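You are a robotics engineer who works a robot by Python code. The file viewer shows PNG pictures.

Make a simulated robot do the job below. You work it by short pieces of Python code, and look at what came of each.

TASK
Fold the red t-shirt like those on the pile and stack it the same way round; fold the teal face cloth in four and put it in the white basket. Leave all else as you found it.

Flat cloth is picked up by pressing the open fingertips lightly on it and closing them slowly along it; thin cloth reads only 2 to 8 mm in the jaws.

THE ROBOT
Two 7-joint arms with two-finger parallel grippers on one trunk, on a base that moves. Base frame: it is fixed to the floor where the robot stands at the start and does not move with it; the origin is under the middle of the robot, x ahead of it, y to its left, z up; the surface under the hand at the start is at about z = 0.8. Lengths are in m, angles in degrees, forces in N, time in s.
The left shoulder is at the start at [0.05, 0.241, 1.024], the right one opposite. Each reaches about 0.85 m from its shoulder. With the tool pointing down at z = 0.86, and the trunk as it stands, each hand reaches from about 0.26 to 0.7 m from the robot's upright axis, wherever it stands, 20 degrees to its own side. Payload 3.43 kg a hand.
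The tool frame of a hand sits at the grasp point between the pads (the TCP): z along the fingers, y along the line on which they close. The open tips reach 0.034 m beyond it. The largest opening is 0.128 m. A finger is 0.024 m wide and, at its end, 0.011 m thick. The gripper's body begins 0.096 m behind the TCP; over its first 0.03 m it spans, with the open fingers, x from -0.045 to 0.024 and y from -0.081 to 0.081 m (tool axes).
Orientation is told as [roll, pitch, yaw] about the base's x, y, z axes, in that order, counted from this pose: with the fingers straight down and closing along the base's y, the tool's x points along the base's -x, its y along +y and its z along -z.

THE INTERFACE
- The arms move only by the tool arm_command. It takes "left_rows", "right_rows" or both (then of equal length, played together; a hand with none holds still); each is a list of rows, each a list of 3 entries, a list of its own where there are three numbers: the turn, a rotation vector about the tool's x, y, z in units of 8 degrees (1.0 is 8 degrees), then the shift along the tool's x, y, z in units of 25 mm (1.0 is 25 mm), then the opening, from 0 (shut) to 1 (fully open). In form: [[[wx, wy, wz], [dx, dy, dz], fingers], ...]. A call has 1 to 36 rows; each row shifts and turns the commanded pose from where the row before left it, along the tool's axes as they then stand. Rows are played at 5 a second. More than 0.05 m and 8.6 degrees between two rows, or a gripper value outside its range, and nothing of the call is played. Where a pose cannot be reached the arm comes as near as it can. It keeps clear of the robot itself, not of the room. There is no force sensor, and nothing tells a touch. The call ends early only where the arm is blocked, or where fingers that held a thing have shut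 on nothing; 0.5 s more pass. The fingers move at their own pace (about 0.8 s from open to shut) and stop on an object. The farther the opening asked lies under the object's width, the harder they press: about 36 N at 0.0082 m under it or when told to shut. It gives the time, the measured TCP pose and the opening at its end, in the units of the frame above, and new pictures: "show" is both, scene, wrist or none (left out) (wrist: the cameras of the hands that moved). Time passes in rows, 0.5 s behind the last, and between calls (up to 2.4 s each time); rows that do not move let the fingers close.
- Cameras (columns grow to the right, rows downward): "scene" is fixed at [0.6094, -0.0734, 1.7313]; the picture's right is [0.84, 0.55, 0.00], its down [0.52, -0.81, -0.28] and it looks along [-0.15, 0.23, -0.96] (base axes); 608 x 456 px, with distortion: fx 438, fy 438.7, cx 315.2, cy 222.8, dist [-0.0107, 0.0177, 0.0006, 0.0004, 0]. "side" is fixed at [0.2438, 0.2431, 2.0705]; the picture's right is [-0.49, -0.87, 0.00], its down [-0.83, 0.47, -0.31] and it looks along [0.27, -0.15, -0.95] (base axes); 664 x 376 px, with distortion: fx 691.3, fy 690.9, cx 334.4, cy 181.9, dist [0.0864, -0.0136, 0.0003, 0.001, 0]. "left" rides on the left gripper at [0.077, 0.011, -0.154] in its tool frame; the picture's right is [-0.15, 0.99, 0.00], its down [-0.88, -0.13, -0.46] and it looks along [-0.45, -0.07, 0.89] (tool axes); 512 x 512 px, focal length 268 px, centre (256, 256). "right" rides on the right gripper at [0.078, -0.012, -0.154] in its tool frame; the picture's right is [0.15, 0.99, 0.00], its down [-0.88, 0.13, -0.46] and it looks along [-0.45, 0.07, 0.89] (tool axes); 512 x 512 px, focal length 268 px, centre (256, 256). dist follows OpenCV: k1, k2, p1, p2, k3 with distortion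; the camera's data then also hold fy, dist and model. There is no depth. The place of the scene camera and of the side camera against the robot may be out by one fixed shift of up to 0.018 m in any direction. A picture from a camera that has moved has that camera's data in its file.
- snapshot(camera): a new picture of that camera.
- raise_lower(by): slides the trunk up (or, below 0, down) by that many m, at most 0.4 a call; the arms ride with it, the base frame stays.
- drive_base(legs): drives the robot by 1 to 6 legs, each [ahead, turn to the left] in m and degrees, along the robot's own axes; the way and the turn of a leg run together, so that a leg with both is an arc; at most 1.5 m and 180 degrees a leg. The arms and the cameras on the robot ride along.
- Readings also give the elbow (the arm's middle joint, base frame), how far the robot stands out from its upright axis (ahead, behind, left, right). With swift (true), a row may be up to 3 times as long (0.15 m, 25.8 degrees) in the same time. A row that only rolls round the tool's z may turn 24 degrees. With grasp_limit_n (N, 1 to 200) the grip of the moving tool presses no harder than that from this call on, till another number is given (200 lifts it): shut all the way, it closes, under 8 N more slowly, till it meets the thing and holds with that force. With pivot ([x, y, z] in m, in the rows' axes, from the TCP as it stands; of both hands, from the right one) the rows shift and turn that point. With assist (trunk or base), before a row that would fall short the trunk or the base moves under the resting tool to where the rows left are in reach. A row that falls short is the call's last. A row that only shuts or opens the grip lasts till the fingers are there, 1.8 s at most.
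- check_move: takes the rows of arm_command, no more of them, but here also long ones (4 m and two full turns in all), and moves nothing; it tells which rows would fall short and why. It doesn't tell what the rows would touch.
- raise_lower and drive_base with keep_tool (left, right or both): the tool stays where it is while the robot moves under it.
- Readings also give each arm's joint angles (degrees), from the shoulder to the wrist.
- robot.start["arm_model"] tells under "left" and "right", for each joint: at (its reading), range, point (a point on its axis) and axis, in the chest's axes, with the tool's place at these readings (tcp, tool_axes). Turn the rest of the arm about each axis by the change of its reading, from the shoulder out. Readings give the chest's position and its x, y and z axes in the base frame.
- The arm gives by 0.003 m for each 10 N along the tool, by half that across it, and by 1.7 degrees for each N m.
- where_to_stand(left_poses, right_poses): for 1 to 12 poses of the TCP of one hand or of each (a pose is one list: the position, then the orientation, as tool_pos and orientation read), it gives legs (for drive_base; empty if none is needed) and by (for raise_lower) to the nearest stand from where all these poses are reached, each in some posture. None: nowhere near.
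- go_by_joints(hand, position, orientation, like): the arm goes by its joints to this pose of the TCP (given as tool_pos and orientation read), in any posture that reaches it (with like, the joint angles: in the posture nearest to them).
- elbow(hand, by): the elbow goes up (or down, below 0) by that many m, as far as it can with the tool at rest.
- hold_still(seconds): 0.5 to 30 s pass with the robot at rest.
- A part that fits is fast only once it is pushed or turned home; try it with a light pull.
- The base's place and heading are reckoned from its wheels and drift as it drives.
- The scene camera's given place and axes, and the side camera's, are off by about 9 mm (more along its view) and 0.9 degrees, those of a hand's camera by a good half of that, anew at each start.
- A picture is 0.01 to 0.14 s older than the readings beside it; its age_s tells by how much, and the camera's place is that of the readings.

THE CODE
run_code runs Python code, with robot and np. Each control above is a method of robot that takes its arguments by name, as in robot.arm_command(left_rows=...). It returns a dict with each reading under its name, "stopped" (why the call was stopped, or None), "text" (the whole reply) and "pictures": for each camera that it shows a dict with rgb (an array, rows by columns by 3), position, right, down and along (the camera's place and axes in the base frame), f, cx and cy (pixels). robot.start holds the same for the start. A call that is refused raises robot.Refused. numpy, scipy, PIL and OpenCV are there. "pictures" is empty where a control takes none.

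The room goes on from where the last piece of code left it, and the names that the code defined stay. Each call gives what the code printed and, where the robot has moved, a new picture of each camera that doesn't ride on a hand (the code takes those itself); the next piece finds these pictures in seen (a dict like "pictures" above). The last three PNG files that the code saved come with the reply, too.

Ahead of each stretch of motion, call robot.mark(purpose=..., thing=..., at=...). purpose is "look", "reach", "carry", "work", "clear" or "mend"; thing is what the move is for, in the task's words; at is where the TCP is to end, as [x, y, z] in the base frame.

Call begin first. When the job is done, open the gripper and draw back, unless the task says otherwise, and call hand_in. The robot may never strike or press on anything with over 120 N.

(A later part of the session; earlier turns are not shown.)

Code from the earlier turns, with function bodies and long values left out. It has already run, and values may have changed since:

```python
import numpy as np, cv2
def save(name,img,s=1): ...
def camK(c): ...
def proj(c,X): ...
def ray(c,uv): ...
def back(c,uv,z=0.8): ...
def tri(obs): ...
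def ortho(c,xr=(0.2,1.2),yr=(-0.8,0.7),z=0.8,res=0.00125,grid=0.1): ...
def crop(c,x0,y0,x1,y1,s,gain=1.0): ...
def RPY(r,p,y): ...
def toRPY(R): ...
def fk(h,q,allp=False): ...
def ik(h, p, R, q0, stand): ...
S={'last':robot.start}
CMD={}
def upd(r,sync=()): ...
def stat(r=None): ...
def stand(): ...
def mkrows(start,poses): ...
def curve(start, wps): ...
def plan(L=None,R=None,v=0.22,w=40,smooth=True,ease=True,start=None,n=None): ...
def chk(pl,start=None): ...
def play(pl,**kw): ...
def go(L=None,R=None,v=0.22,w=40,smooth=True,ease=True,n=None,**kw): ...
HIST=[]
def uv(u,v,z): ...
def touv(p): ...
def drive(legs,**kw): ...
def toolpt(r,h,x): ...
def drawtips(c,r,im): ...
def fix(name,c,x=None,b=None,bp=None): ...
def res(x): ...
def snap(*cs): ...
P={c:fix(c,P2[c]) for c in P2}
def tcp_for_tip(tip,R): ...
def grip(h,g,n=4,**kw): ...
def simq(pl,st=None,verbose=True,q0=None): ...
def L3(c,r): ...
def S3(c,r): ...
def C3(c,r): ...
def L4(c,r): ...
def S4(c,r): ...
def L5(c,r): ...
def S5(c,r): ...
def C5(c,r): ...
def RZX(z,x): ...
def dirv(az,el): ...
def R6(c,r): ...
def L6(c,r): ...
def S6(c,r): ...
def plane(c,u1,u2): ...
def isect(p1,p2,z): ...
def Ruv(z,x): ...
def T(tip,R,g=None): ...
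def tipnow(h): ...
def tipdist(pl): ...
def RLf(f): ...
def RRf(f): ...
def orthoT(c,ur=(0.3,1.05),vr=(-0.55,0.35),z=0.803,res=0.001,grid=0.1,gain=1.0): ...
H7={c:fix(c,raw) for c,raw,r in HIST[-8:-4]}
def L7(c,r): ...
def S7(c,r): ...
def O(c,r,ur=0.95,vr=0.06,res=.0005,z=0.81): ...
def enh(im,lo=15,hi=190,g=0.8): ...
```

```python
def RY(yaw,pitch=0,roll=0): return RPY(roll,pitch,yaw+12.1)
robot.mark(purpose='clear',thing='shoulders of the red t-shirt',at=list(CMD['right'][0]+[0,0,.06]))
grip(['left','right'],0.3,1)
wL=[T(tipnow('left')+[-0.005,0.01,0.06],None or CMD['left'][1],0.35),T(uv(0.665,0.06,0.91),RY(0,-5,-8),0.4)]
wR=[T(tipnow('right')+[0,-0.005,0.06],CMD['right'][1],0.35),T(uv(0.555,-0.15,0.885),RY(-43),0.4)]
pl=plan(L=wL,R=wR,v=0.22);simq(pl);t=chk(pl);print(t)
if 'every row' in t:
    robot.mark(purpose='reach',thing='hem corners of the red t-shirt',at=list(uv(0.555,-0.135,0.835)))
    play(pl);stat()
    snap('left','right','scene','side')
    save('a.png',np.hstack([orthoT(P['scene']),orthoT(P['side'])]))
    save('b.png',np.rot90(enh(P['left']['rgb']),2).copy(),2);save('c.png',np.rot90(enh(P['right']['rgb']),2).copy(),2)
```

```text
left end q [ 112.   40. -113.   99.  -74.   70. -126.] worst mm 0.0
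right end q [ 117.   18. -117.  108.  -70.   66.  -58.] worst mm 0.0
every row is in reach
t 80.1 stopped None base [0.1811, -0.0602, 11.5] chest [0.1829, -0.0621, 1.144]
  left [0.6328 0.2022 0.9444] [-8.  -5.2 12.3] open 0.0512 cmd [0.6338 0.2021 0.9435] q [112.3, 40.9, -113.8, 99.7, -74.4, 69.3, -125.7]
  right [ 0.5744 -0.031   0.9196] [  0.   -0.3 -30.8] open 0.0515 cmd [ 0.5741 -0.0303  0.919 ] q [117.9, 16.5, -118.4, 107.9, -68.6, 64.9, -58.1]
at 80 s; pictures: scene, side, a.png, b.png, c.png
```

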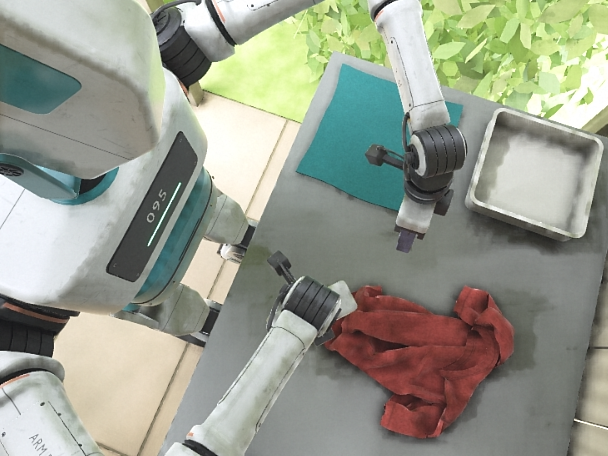

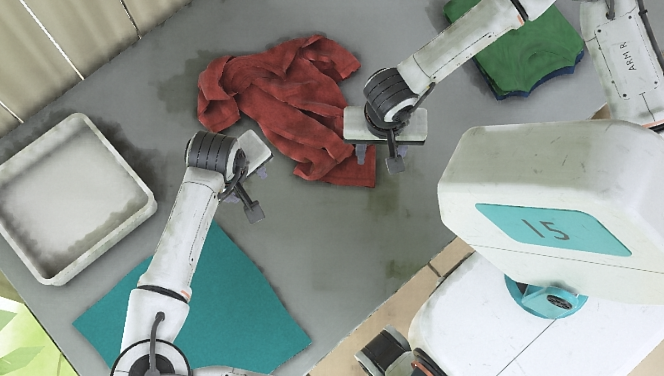

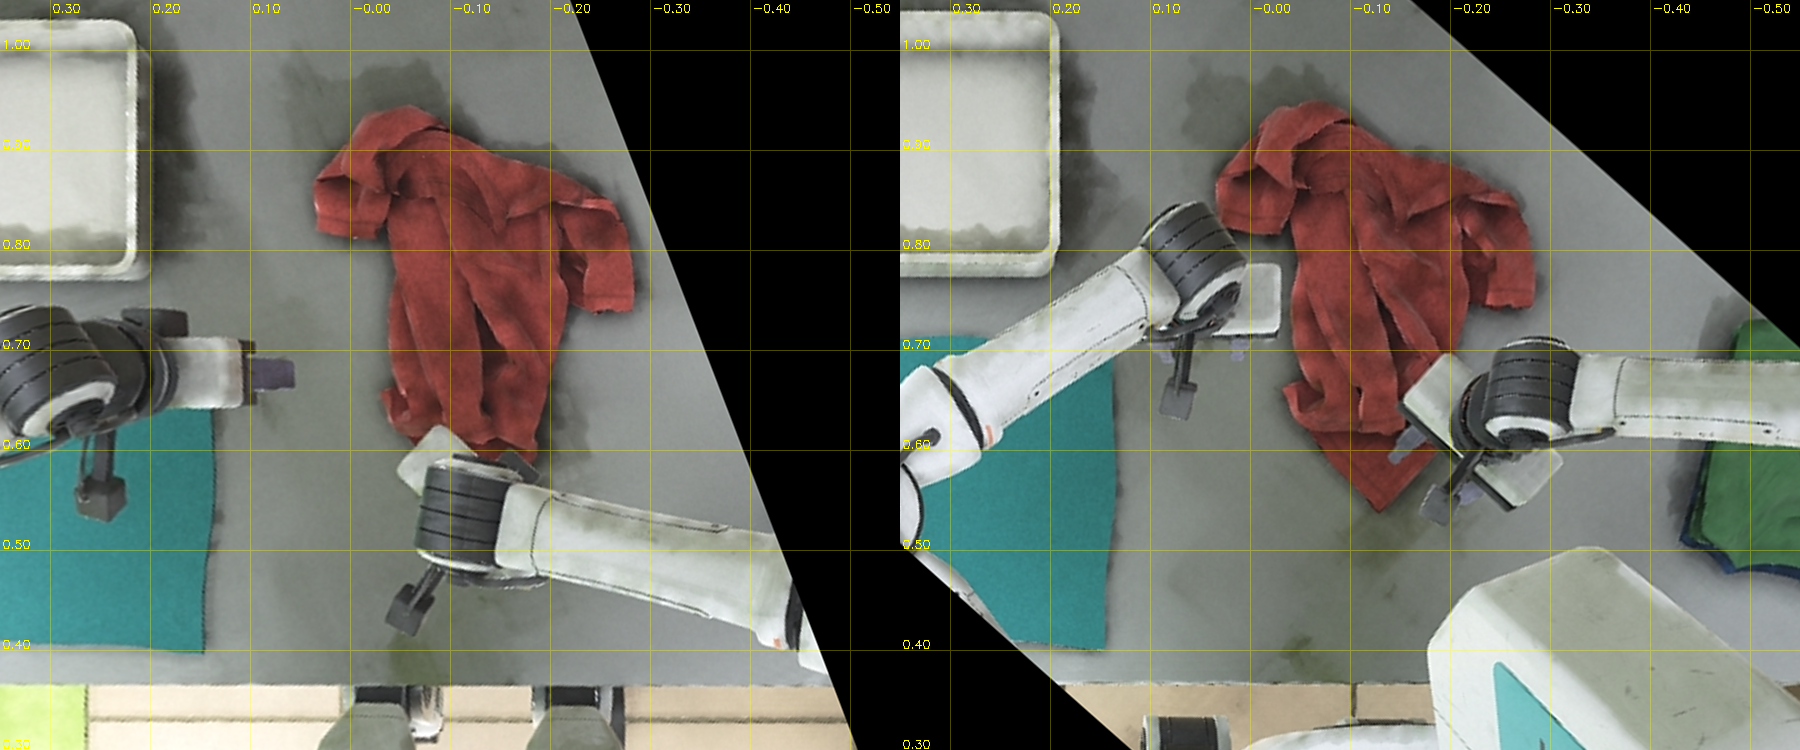

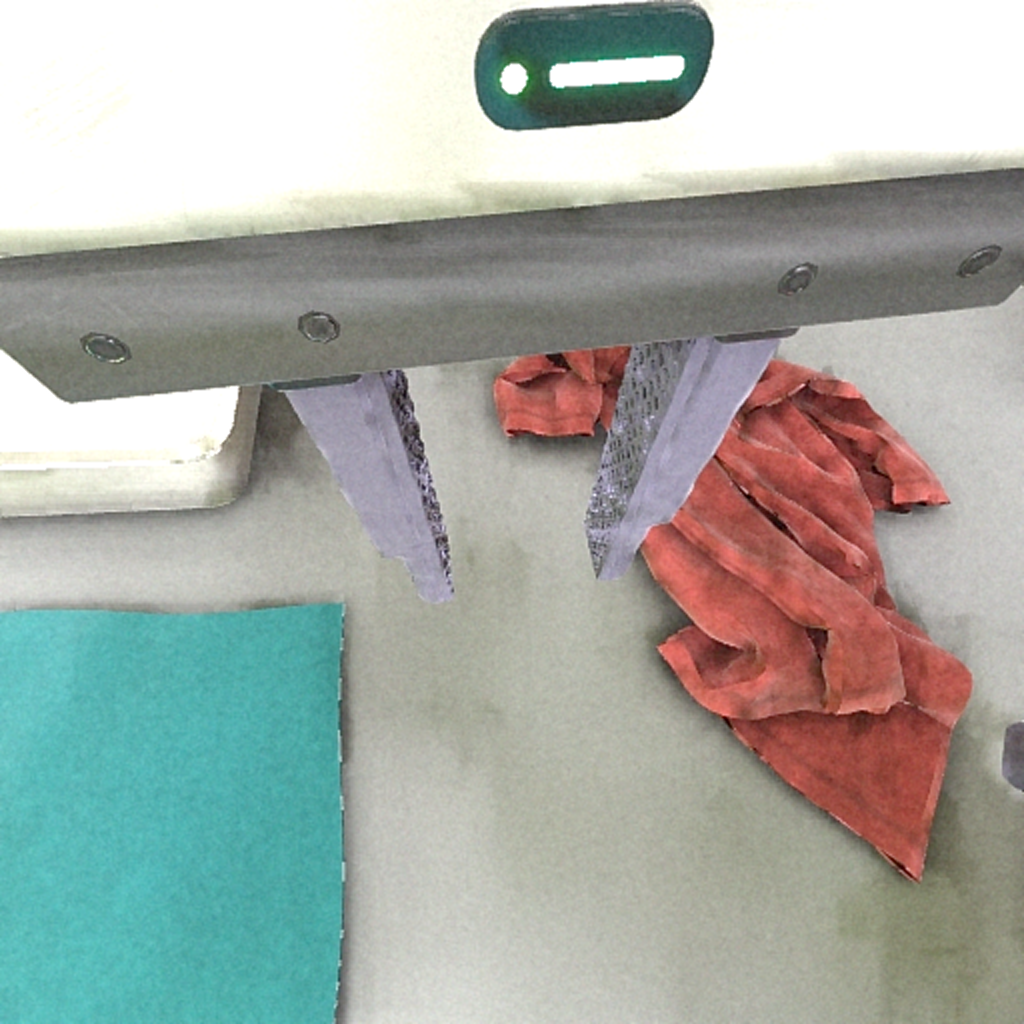

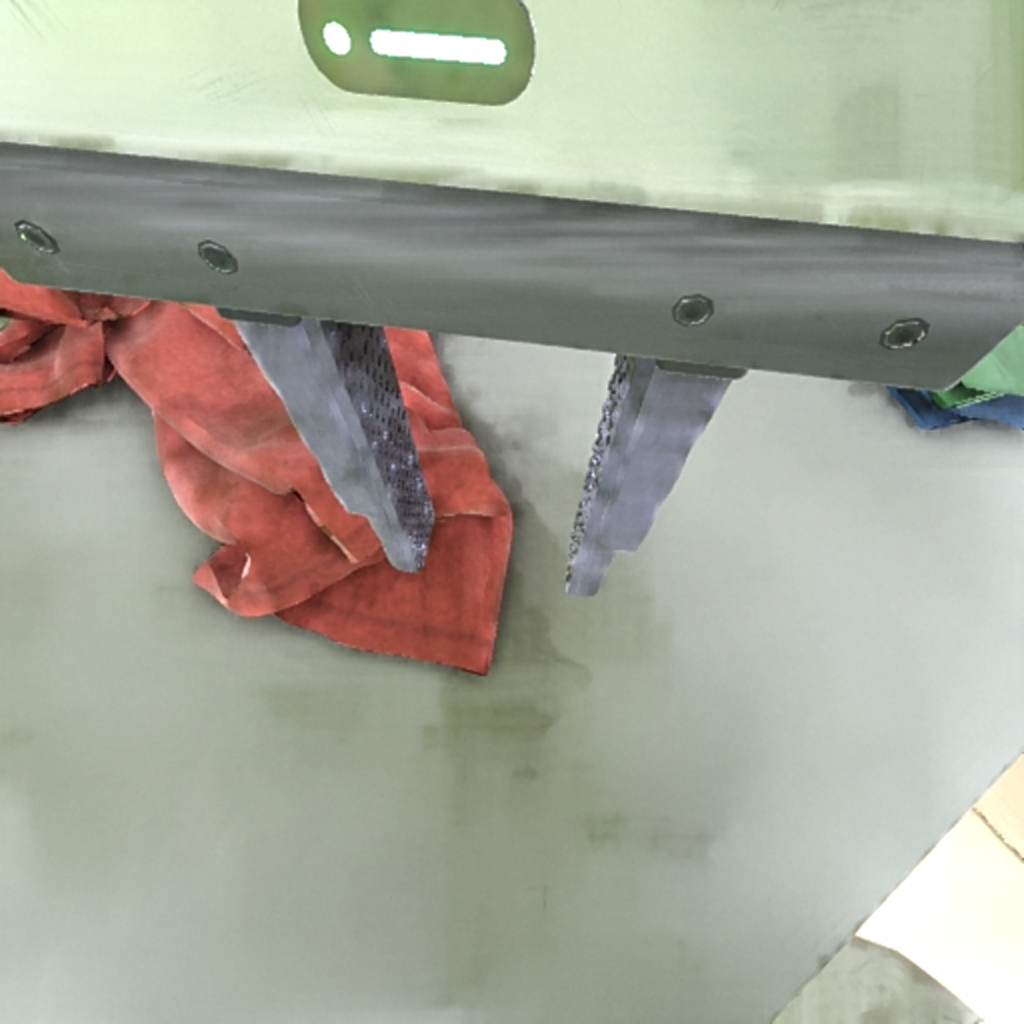

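```python
P9=dict(P)
def F(c,r,s=2): return (512-c/s,512-r/s)
c1=tri([(P['right'],F(487,675)),(P['left'],F(920,882))]);print(touv(c1[0]),c1[1])
c2=tri([(P['right'],F(192,578)),(P['left'],F(657,648))]);print(touv(c2[0]),c2[1])
cr=back(P['right'],F(487,675),0.803);e=back(P['right'],F(503,580),0.803);h=back(P['right'],F(400,655),0.803)
print(touv(cr),touv(e),touv(h))
de=(e-cr)/np.linalg.norm(e-cr);dn=np.cross([0,0,1],de);print(np.degrees(np.arctan2(de[1],de[0])))
yaw=np.degrees(np.arctan2(de[1],de[0]));Rg=RPY(0,0,yaw)
tip=cr+de*0.017+dn*0.014;tip[2]=0.7995
go(R=[T(tip+[0,0,0.02],Rg,0.36),T(tip,Rg,0.36)],v=[0.15,0.04]);stat()
snap('right');save('a.png',np.rot90(enh(crop(P['right'],130,100,400,340,4)),2).copy())
```

```text
[ 0.53426618 -0.1293362   0.80012469] [0.00158384219061337, 0.0015838421906135972]
[ 0.65859432 -0.03144389  0.80765195] [0.0018961943022100026, 0.0018961943022100332]
[ 0.53524243 -0.12977066  0.803     ] [ 0.57074933 -0.16330974  0.803     ] [ 0.56734507 -0.10008433  0.803     ]
-31.26749973759786
t 81.5 stopped None base [0.1811, -0.0602, 11.5] chest [0.1822, -0.0623, 1.1442]
  left [0.6323 0.2021 0.9446] [-8.2 -5.  12.4] open 0.0512 cmd [0.6338 0.2021 0.9435] q [112.1, 40.9, -113.7, 99.4, -74.1, 69.4, -125.9]
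  right [ 0.5727 -0.0112  0.8368] [  0.1  -0.3 -31.3] open 0.0454 cmd [ 0.5724 -0.0115  0.8335] q [108.2, 10.0, -123.5, 103.3, -77.3, 57.5, -53.1]
at 82 s; pictures: scene, side, a.png
```

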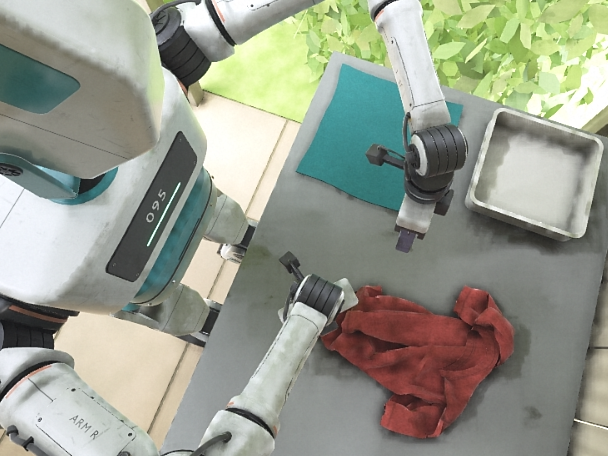

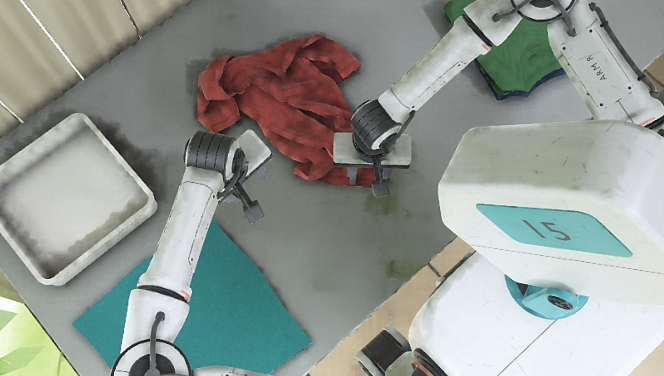

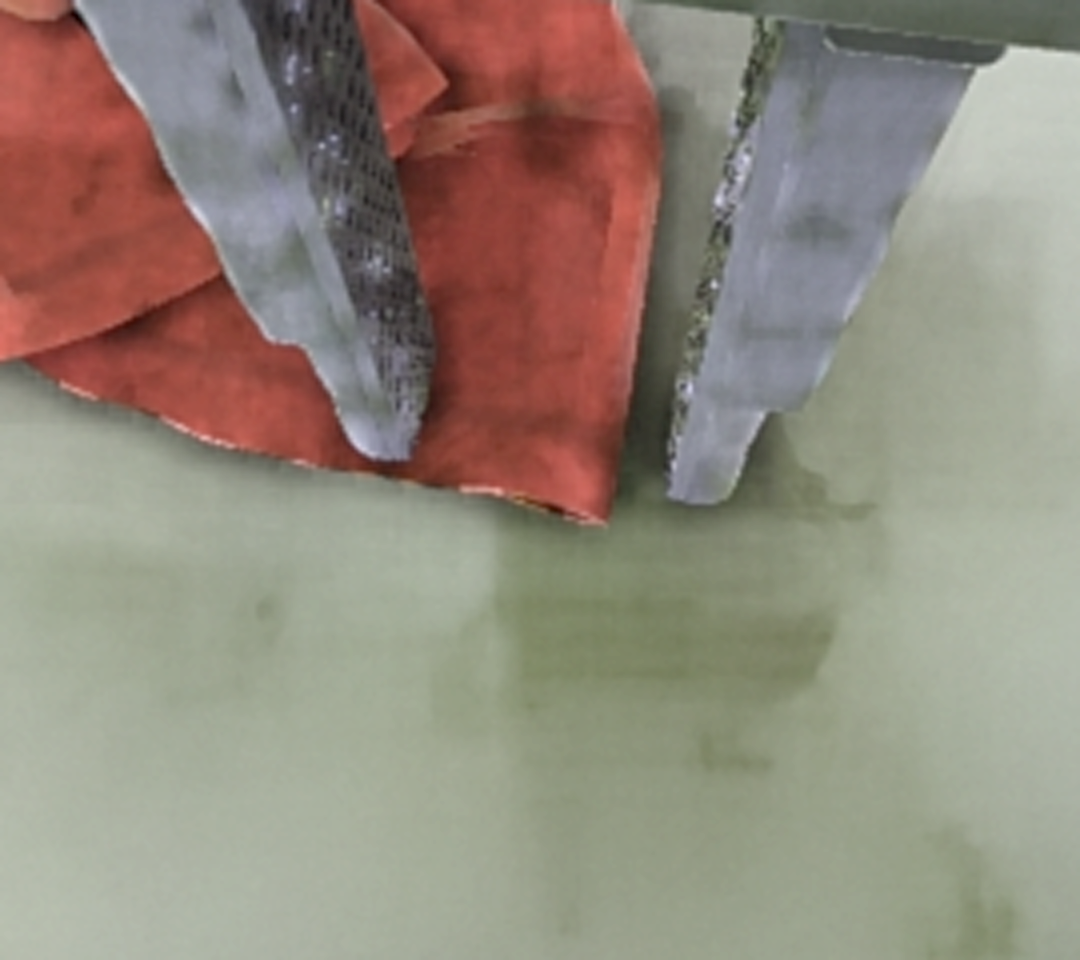

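```python
robot.mark(purpose='work',thing='right hem corner of the red t-shirt',at=list(uv(0.53,-0.24,0.87)))
go(R=[(CMD['right'][0]+[0,0,0.001],None,0.0)],n=5,ease=False);stat()
snap('right');a=np.rot90(enh(crop(P['right'],130,100,400,340,3)),2).copy()
if S['last']['right_opening']>0.0015:
    go(R=[T(tipnow('right')+[0,-0.01,0.025],RY(-38)),T(uv(0.545,-0.225,0.835),RY(-8))],L=[T(uv(0.66,0.03,0.895),RY(0,-5,-5)),T(uv(0.655,0.0,0.885),RY(0,-5,0))],v=0.15);stat()
snap('left','right','scene','side')
save('a.png',np.hstack([orthoT(P['scene']),orthoT(P['side'])]))
save('b.png',np.rot90(enh(P['left']['rgb']),2).copy(),2);save('c.png',a)
```

```text
t 84.5 stopped None base [0.1811, -0.0602, 11.5] chest [0.1825, -0.0621, 1.1441]
  left [0.6324 0.2023 0.9443] [-8.2 -5.  12.4] open 0.0512 cmd [0.6338 0.2021 0.9435] q [112.1, 40.9, -113.7, 99.4, -74.1, 69.4, -125.9]
  right [ 0.5737 -0.011   0.8371] [  0.2   0.1 -31.1] open 0.0035 cmd [ 0.5724 -0.0115  0.8345] q [108.0, 10.3, -123.3, 103.1, -77.1, 57.6, -53.7]
t 86.1 stopped None base [0.1811, -0.0601, 11.5] chest [0.1828, -0.0622, 1.1437]
  left [0.6363 0.1369 0.92  ] [ 0.  -5.  12.3] open 0.0512 cmd [0.6376 0.1367 0.9189] q [110.6, 25.5, -114.9, 96.8, -77.4, 71.0, -113.0]
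  right [ 0.5808 -0.1062  0.8701] [ 0.1 -0.1  3.8] open 0.0035 cmd [ 0.5801 -0.1058  0.869 ] q [114.2, 28.9, -124.9, 116.7, -79.7, 61.1, -93.9]
at 86 s; pictures: scene, side, a.png, b.png, c.png
```

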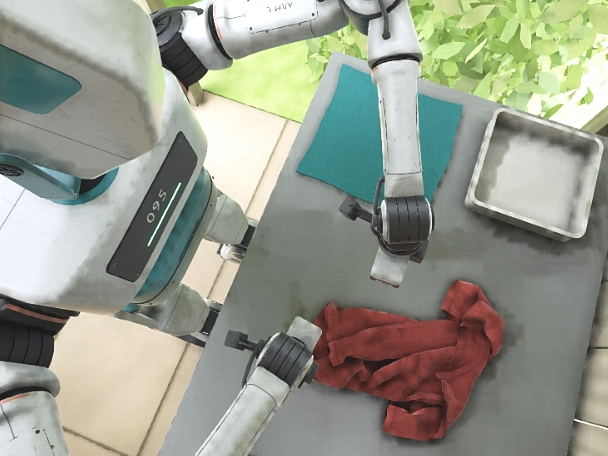

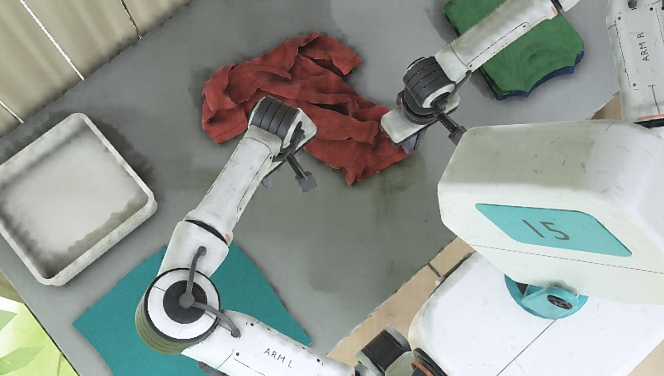

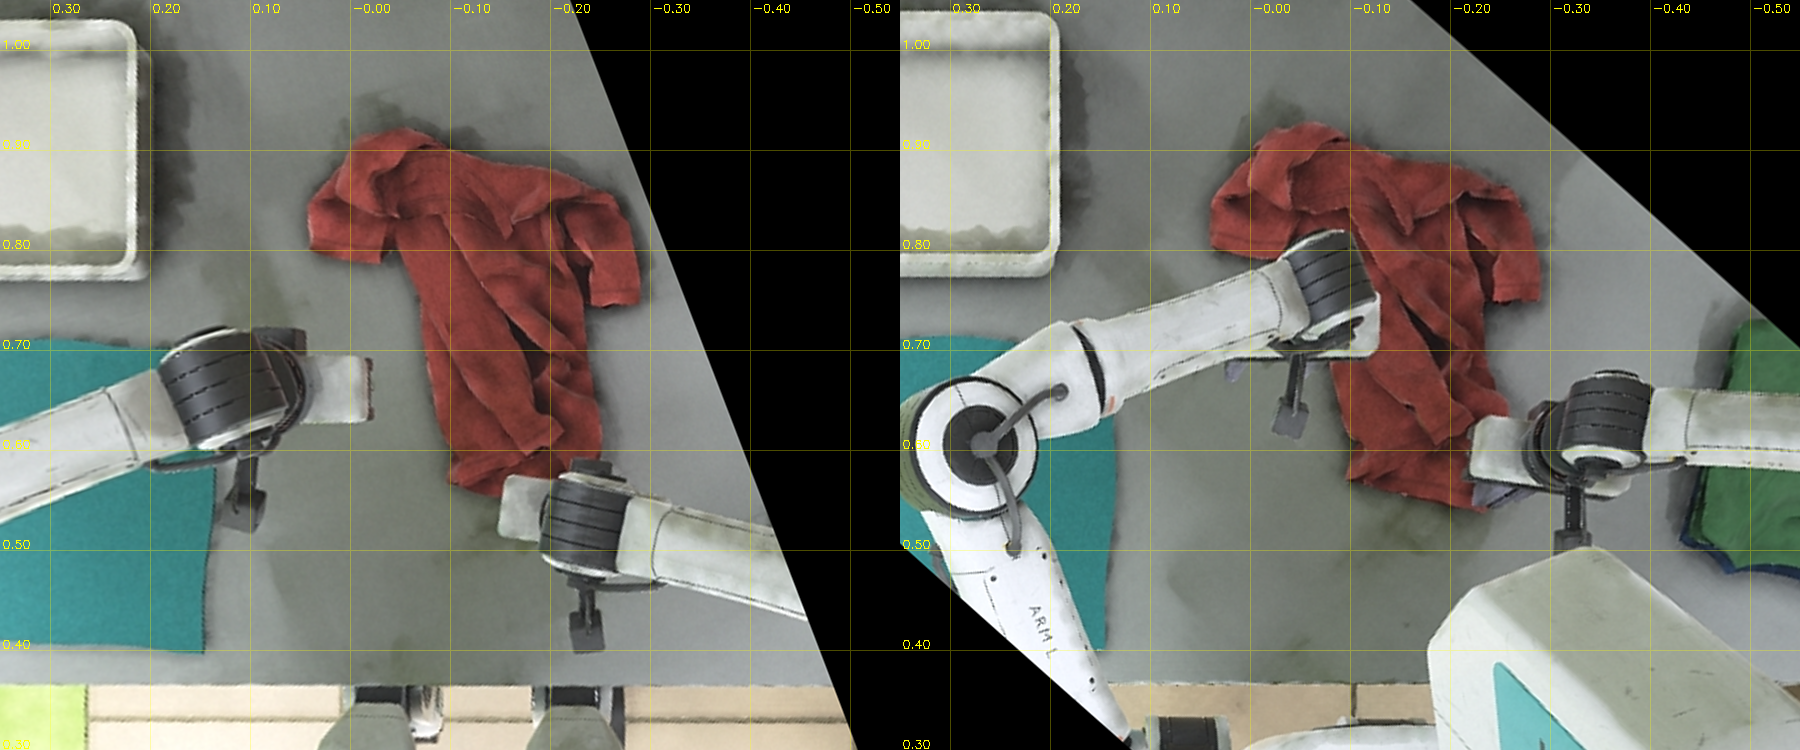

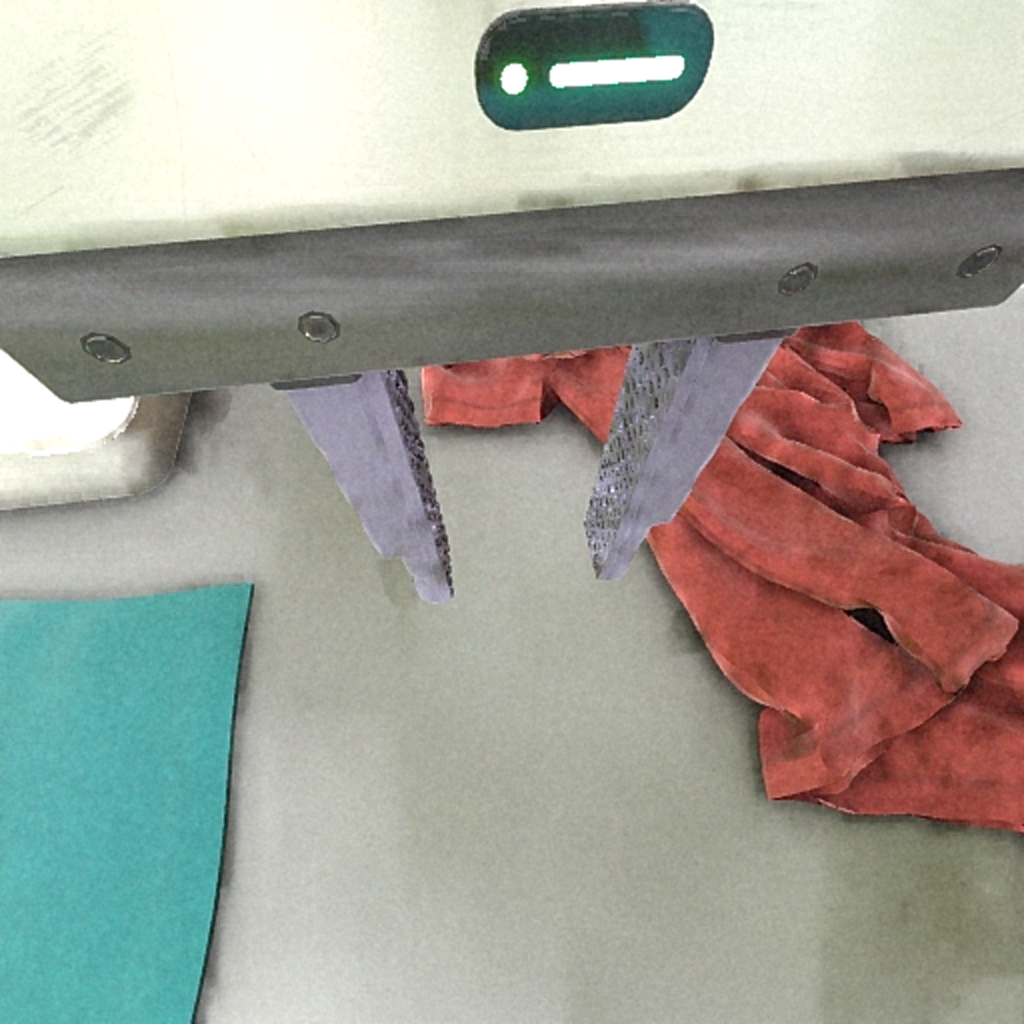

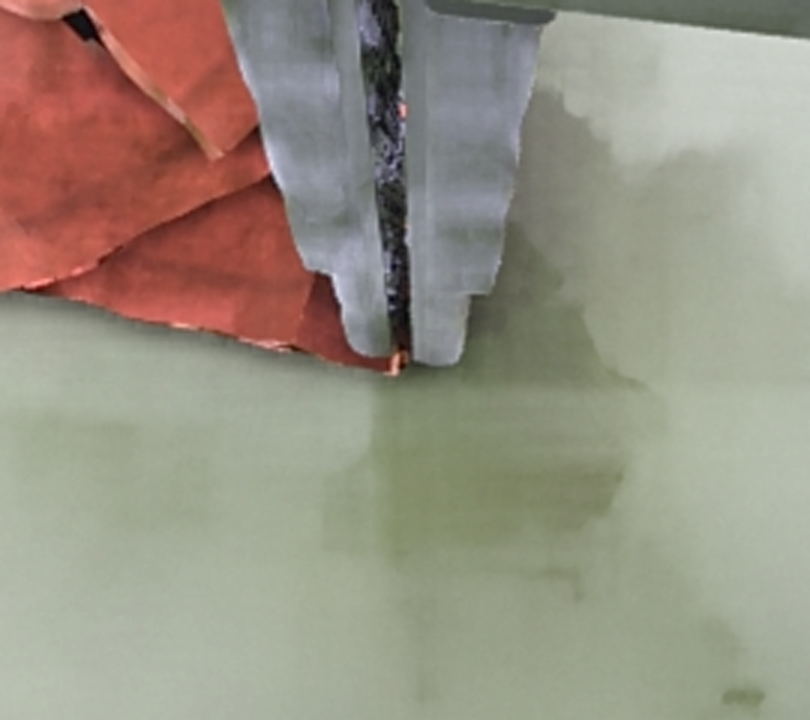

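```python
P10=dict(P)
save('a.png',np.rot90(enh(P['right']['rgb']),2).copy(),2.5)
save('b.png',np.rot90(enh(crop(P['left'],0,80,220,340,5)),2).copy())
save('c.png',np.rot90(enh(crop(P9['left'],0,50,220,340,4.5)),2).copy())
```

```text
at 86 s; pictures: a.png, b.png, c.png
```

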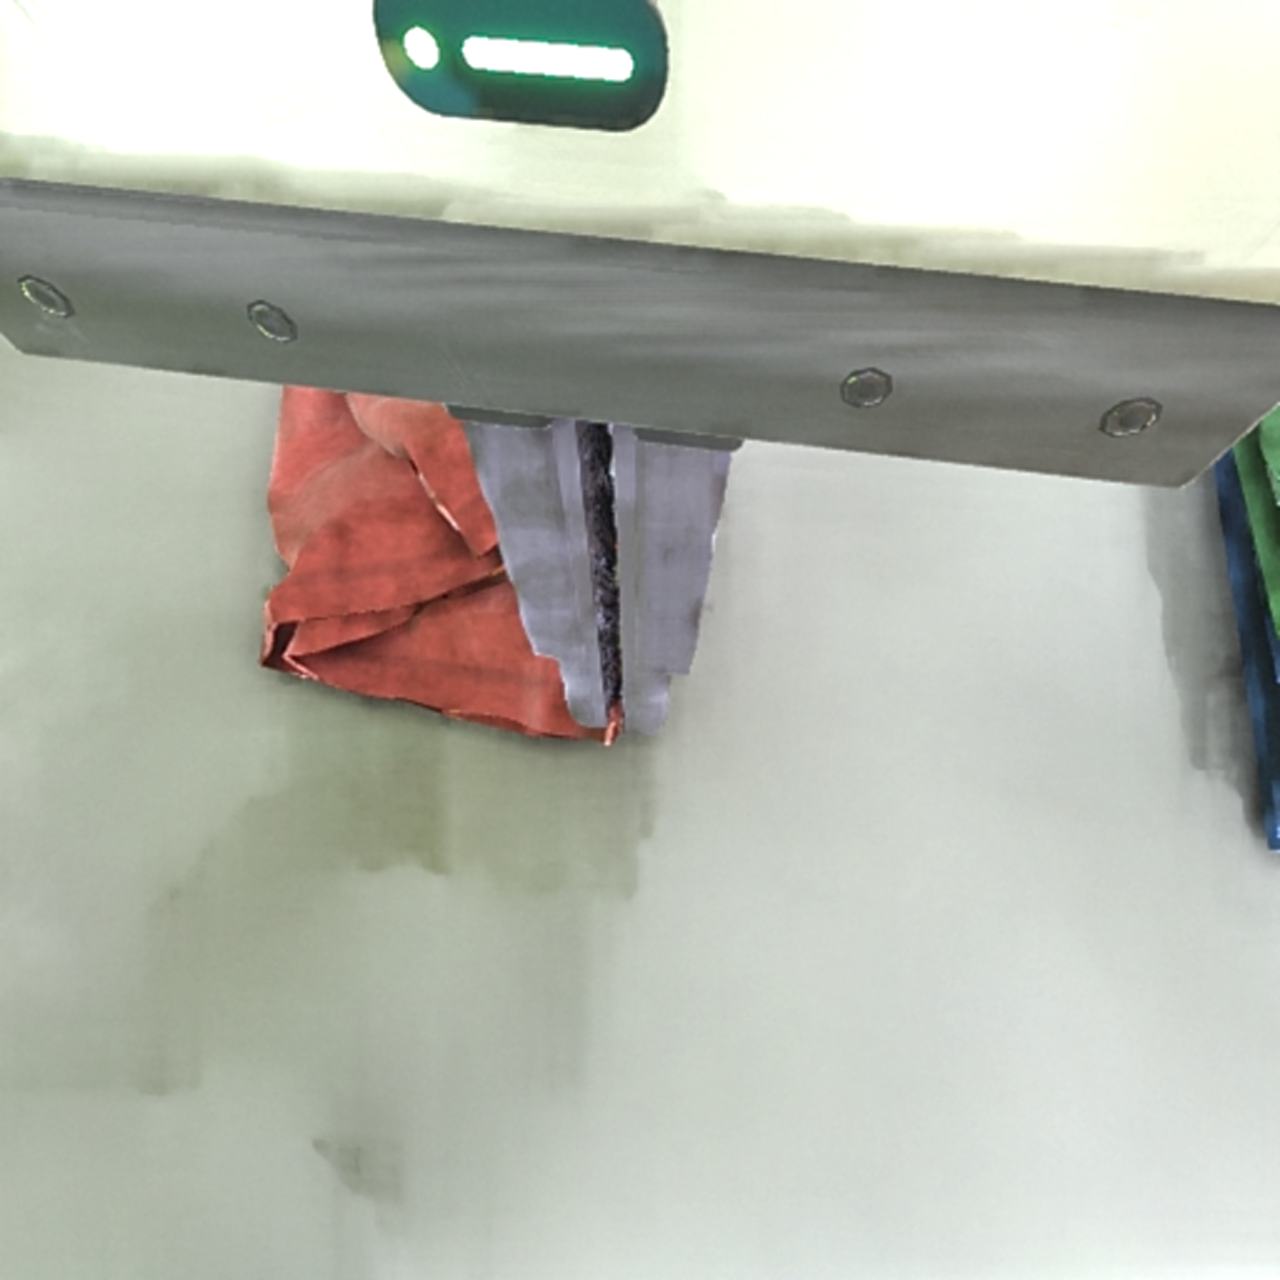

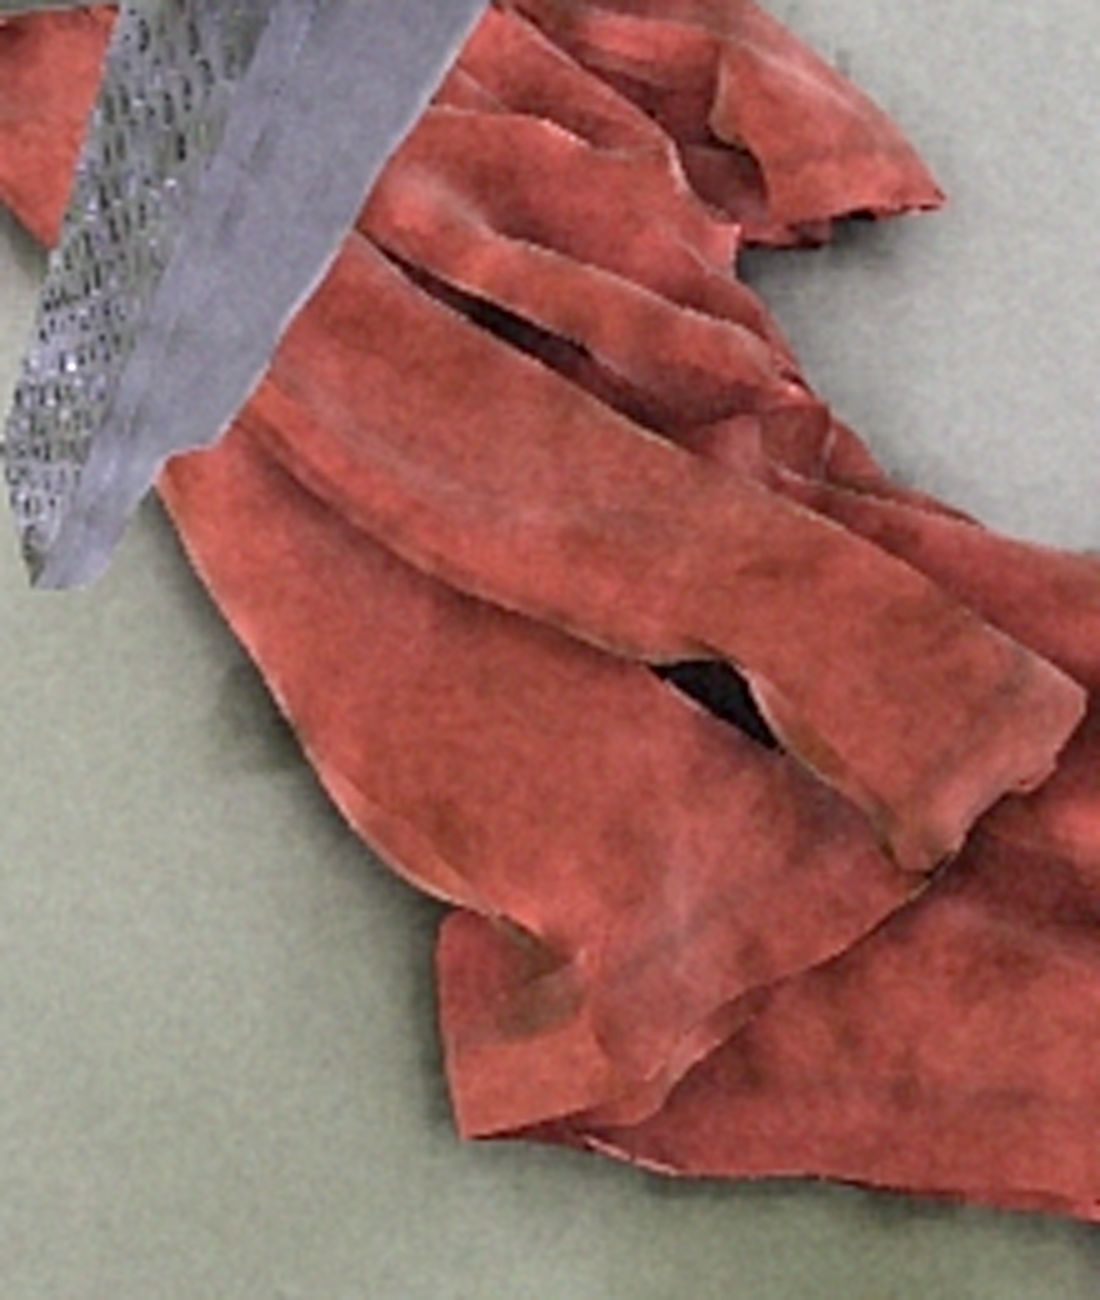

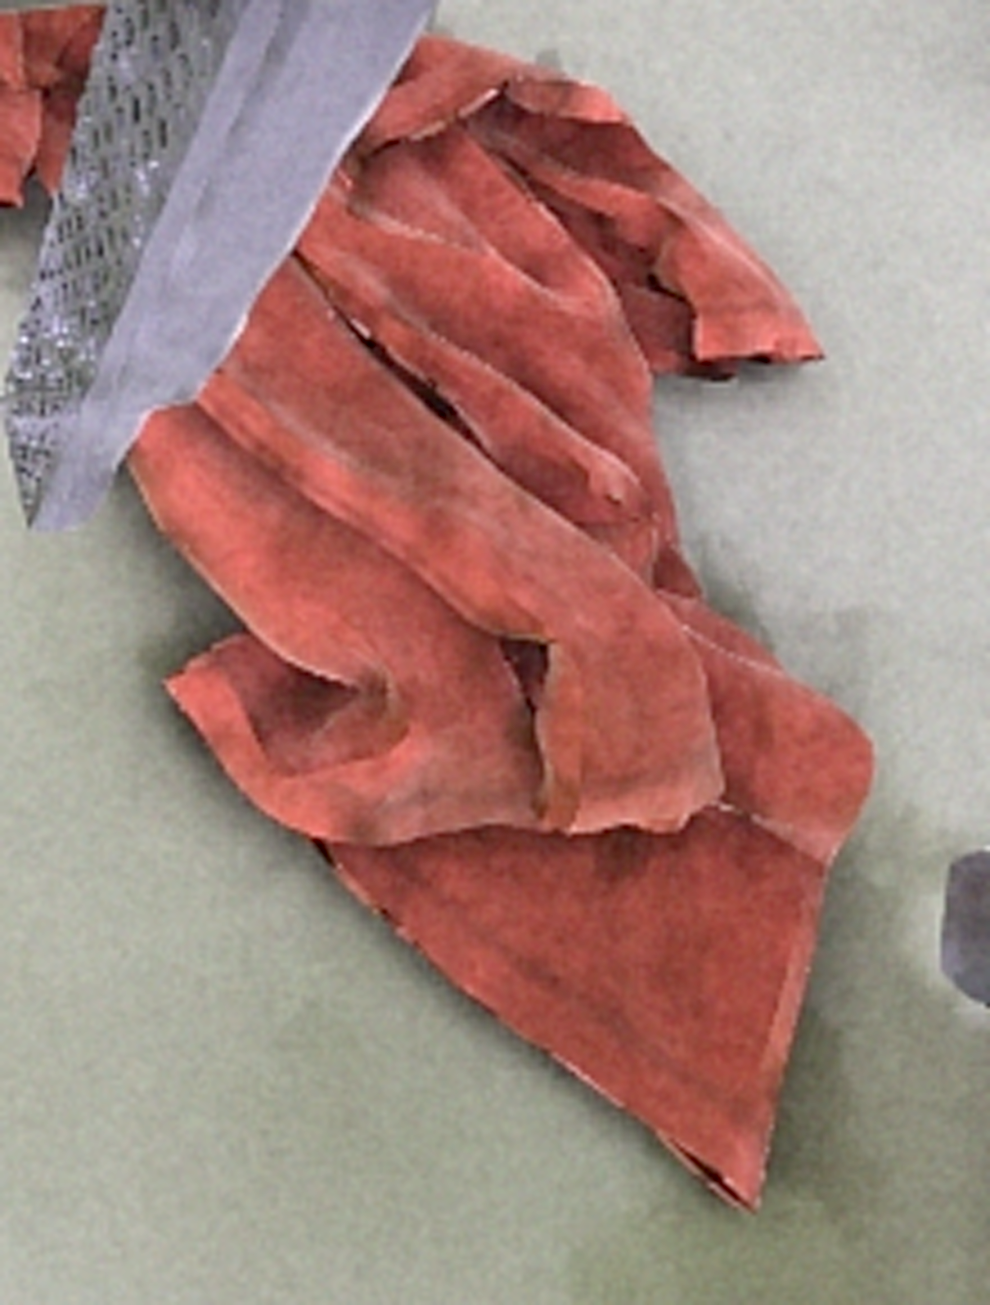

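```python
def La(c,r): return ((1099-c)/5,80+(1299-r)/5)
def Ra(c,r): return F(c,r,2.5)
for n,a,b in (('corner',(915,868),(480,553)),('hole top',(735,665),(412,460)),('tip',(465,1135),(266,603)),('edge',(800,770),(445,512))):
    X,e=tri([(P['left'],La(*a)),(P['right'],Ra(*b))]);print(n,np.round(touv(X),4),np.round(e,4))
for z in (0.82,0.83):
  print(z,[np.round(touv(back(P['left'],La(*a),z)),3) for a in ((915,868),(1085,700),(1040,785),(735,665),(650,662),(240,420))])
save('a.png',np.hstack([orthoT(P['scene'],(0.5,0.95),(-0.32,0.06),0.82,0.0005,0.05,1.7),orthoT(P['side'],(0.5,0.95),(-0.32,0.06),0.82,0.0005,0.05,1.7)]))
save('b.png',np.rot90(enh(crop(P['right'],290,210,420,360,8)),2).copy())
```

```text
corner [ 0.5962 -0.1757  0.8297] [0.0026 0.0026]
hole top [ 0.6288 -0.1526  0.8422] [0. 0.]
tip [ 0.5769 -0.0957  0.8147] [0.0115 0.0115]
edge [ 0.6132 -0.1628  0.8319] [0.0013 0.0013]
0.82 [array([ 0.595, -0.181,  0.82 ]), array([ 0.619, -0.23 ,  0.82 ]), array([ 0.606, -0.212,  0.82 ]), array([ 0.635, -0.169,  0.82 ]), array([ 0.638, -0.154,  0.82 ]), array([ 0.703, -0.093,  0.82 ])]
0.83 [array([ 0.594, -0.173,  0.83 ]), array([ 0.617, -0.22 ,  0.83 ]), array([ 0.604, -0.203,  0.83 ]), array([ 0.632, -0.162,  0.83 ]), array([ 0.635, -0.147,  0.83 ]), array([ 0.697, -0.089,  0.83 ])]
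at 86 s; pictures: a.png, b.png
```

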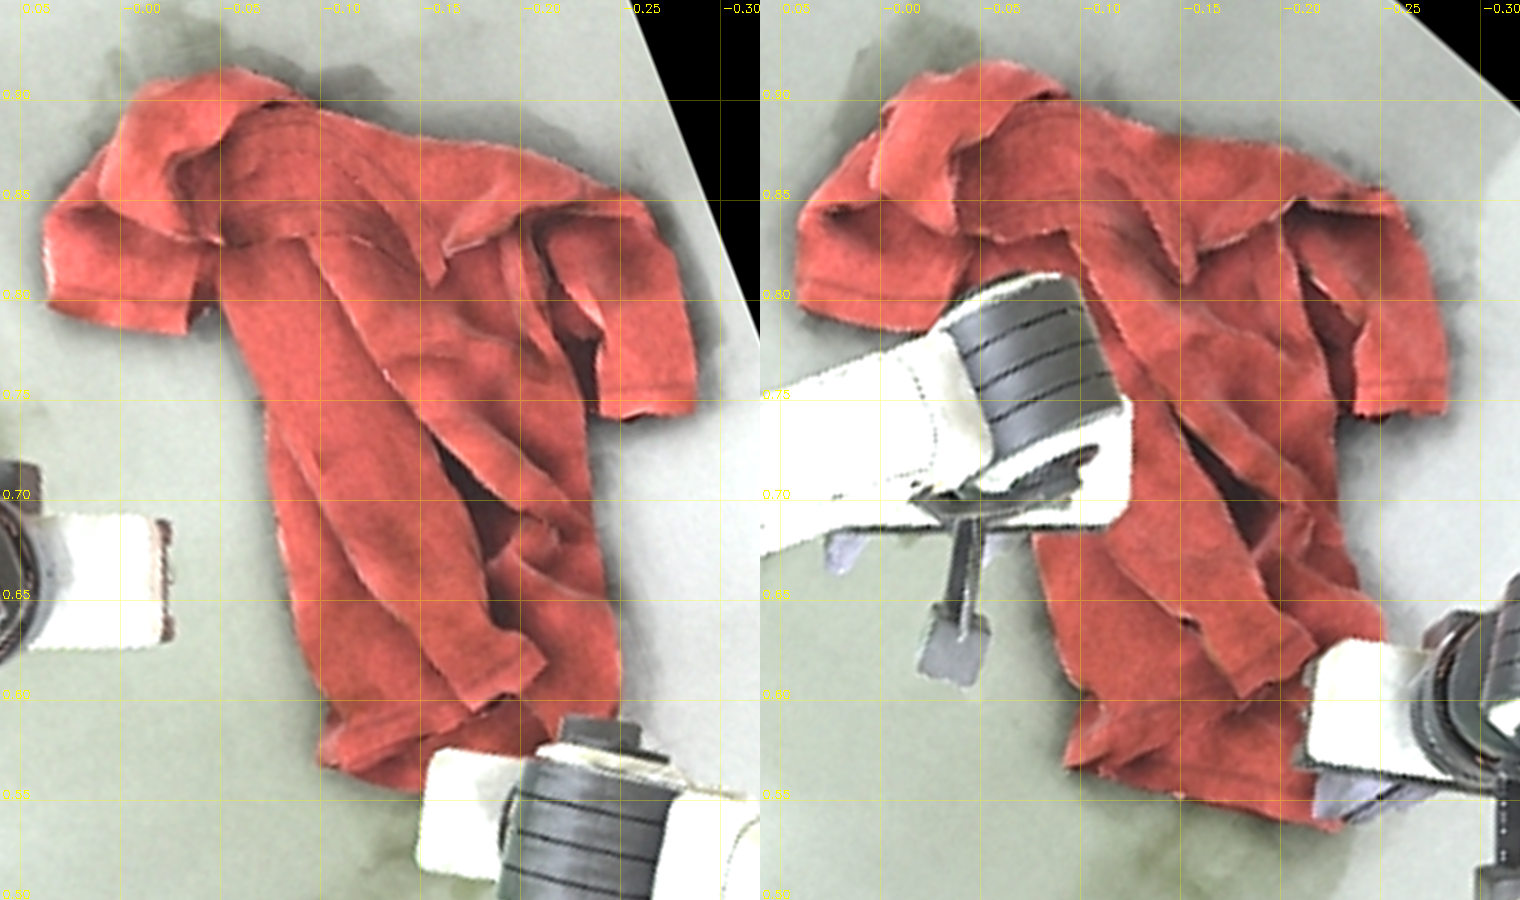

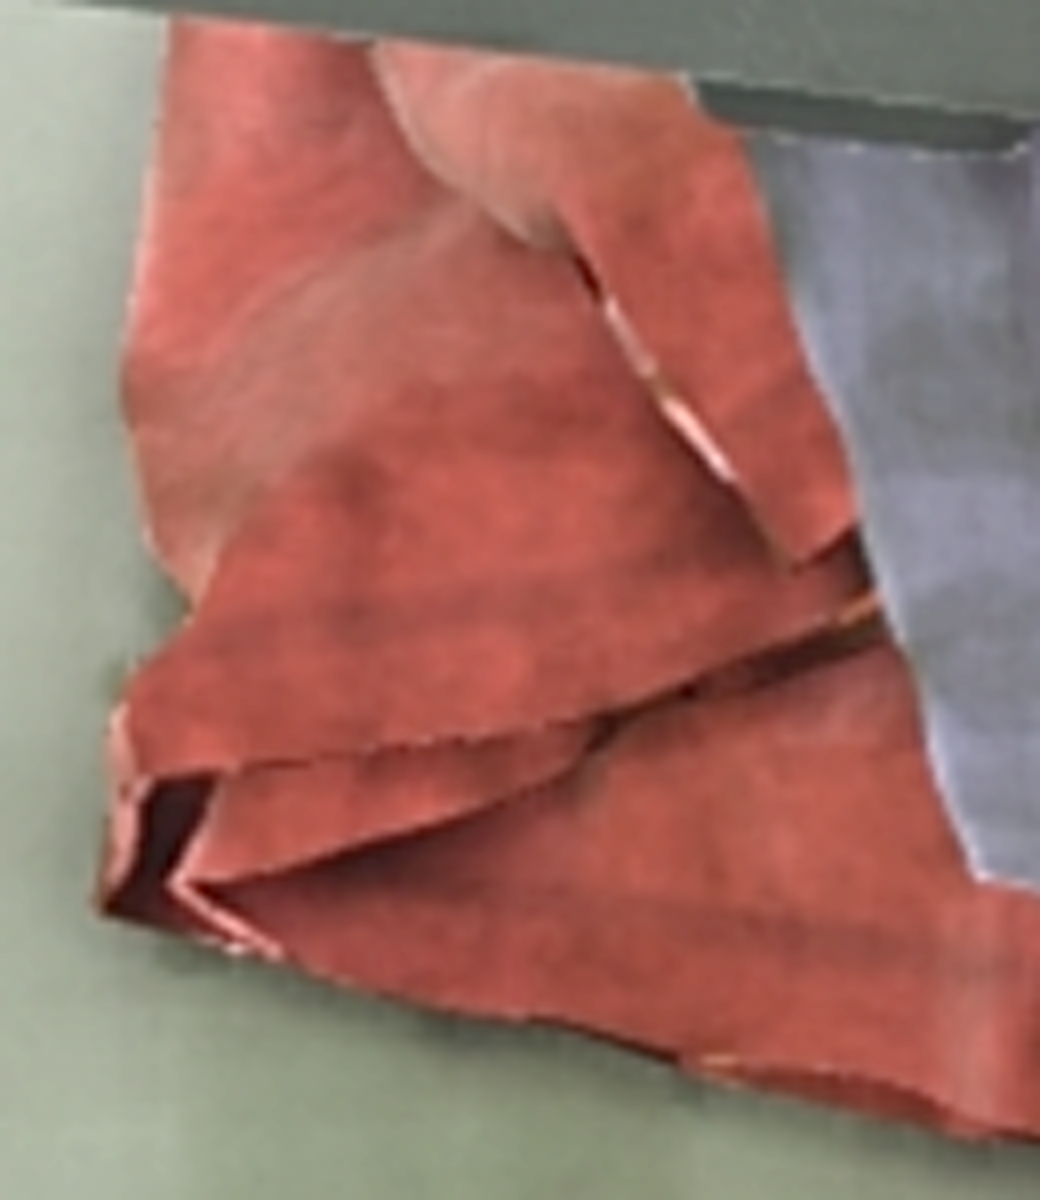

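```python
pl=plan(R=[T(uv(0.555,-0.215,1.0),RY(-5)),T(uv(0.57,-0.2,1.15),RY(0,0,8))],L=[T(uv(0.58,0.02,0.90),RY(0,-8,-8)),T(uv(0.50,0.0,0.90),RY(0,-12,-20))],v=0.2)
simq(pl);t=chk(pl);print(t)
if 'every row' in t:
    robot.mark(purpose='work',thing='hem of the red t-shirt (let it unfold)',at=list(pl['right'][-1][0]))
    play(pl);stat()
    snap('left','right','scene','side')
    save('a.png',np.hstack([orthoT(P['scene']),orthoT(P['side'])]))
    save('b.png',np.rot90(enh(P['left']['rgb']),2).copy(),2);save('c.png',np.rot90(enh(P['right']['rgb']),2).copy(),2)
```

```text
left end q [ 116.   53. -116.  142.  -96.   55.  -92.] worst mm 0.3
right end q [ 136.   30. -101.   89.  -47.   96. -120.] worst mm 0.0
every row is in reach
t 88.5 stopped None base [0.1811, -0.0602, 11.5] chest [0.1829, -0.0621, 1.1437]
  left [0.4796 0.114  0.932 ] [-20.  -12.   12.4] open 0.0512 cmd [0.48   0.1148 0.9313] q [116.6, 54.0, -116.5, 142.8, -96.0, 54.6, -91.5]
  right [ 0.5999 -0.0804  1.185 ] [ 7.7  0.1 12. ] open 0.0035 cmd [ 0.6003 -0.0807  1.1837] q [136.0, 29.2, -101.7, 89.0, -46.3, 95.8, -120.0]
at 89 s; pictures: scene, side, a.png, b.png, c.png
```

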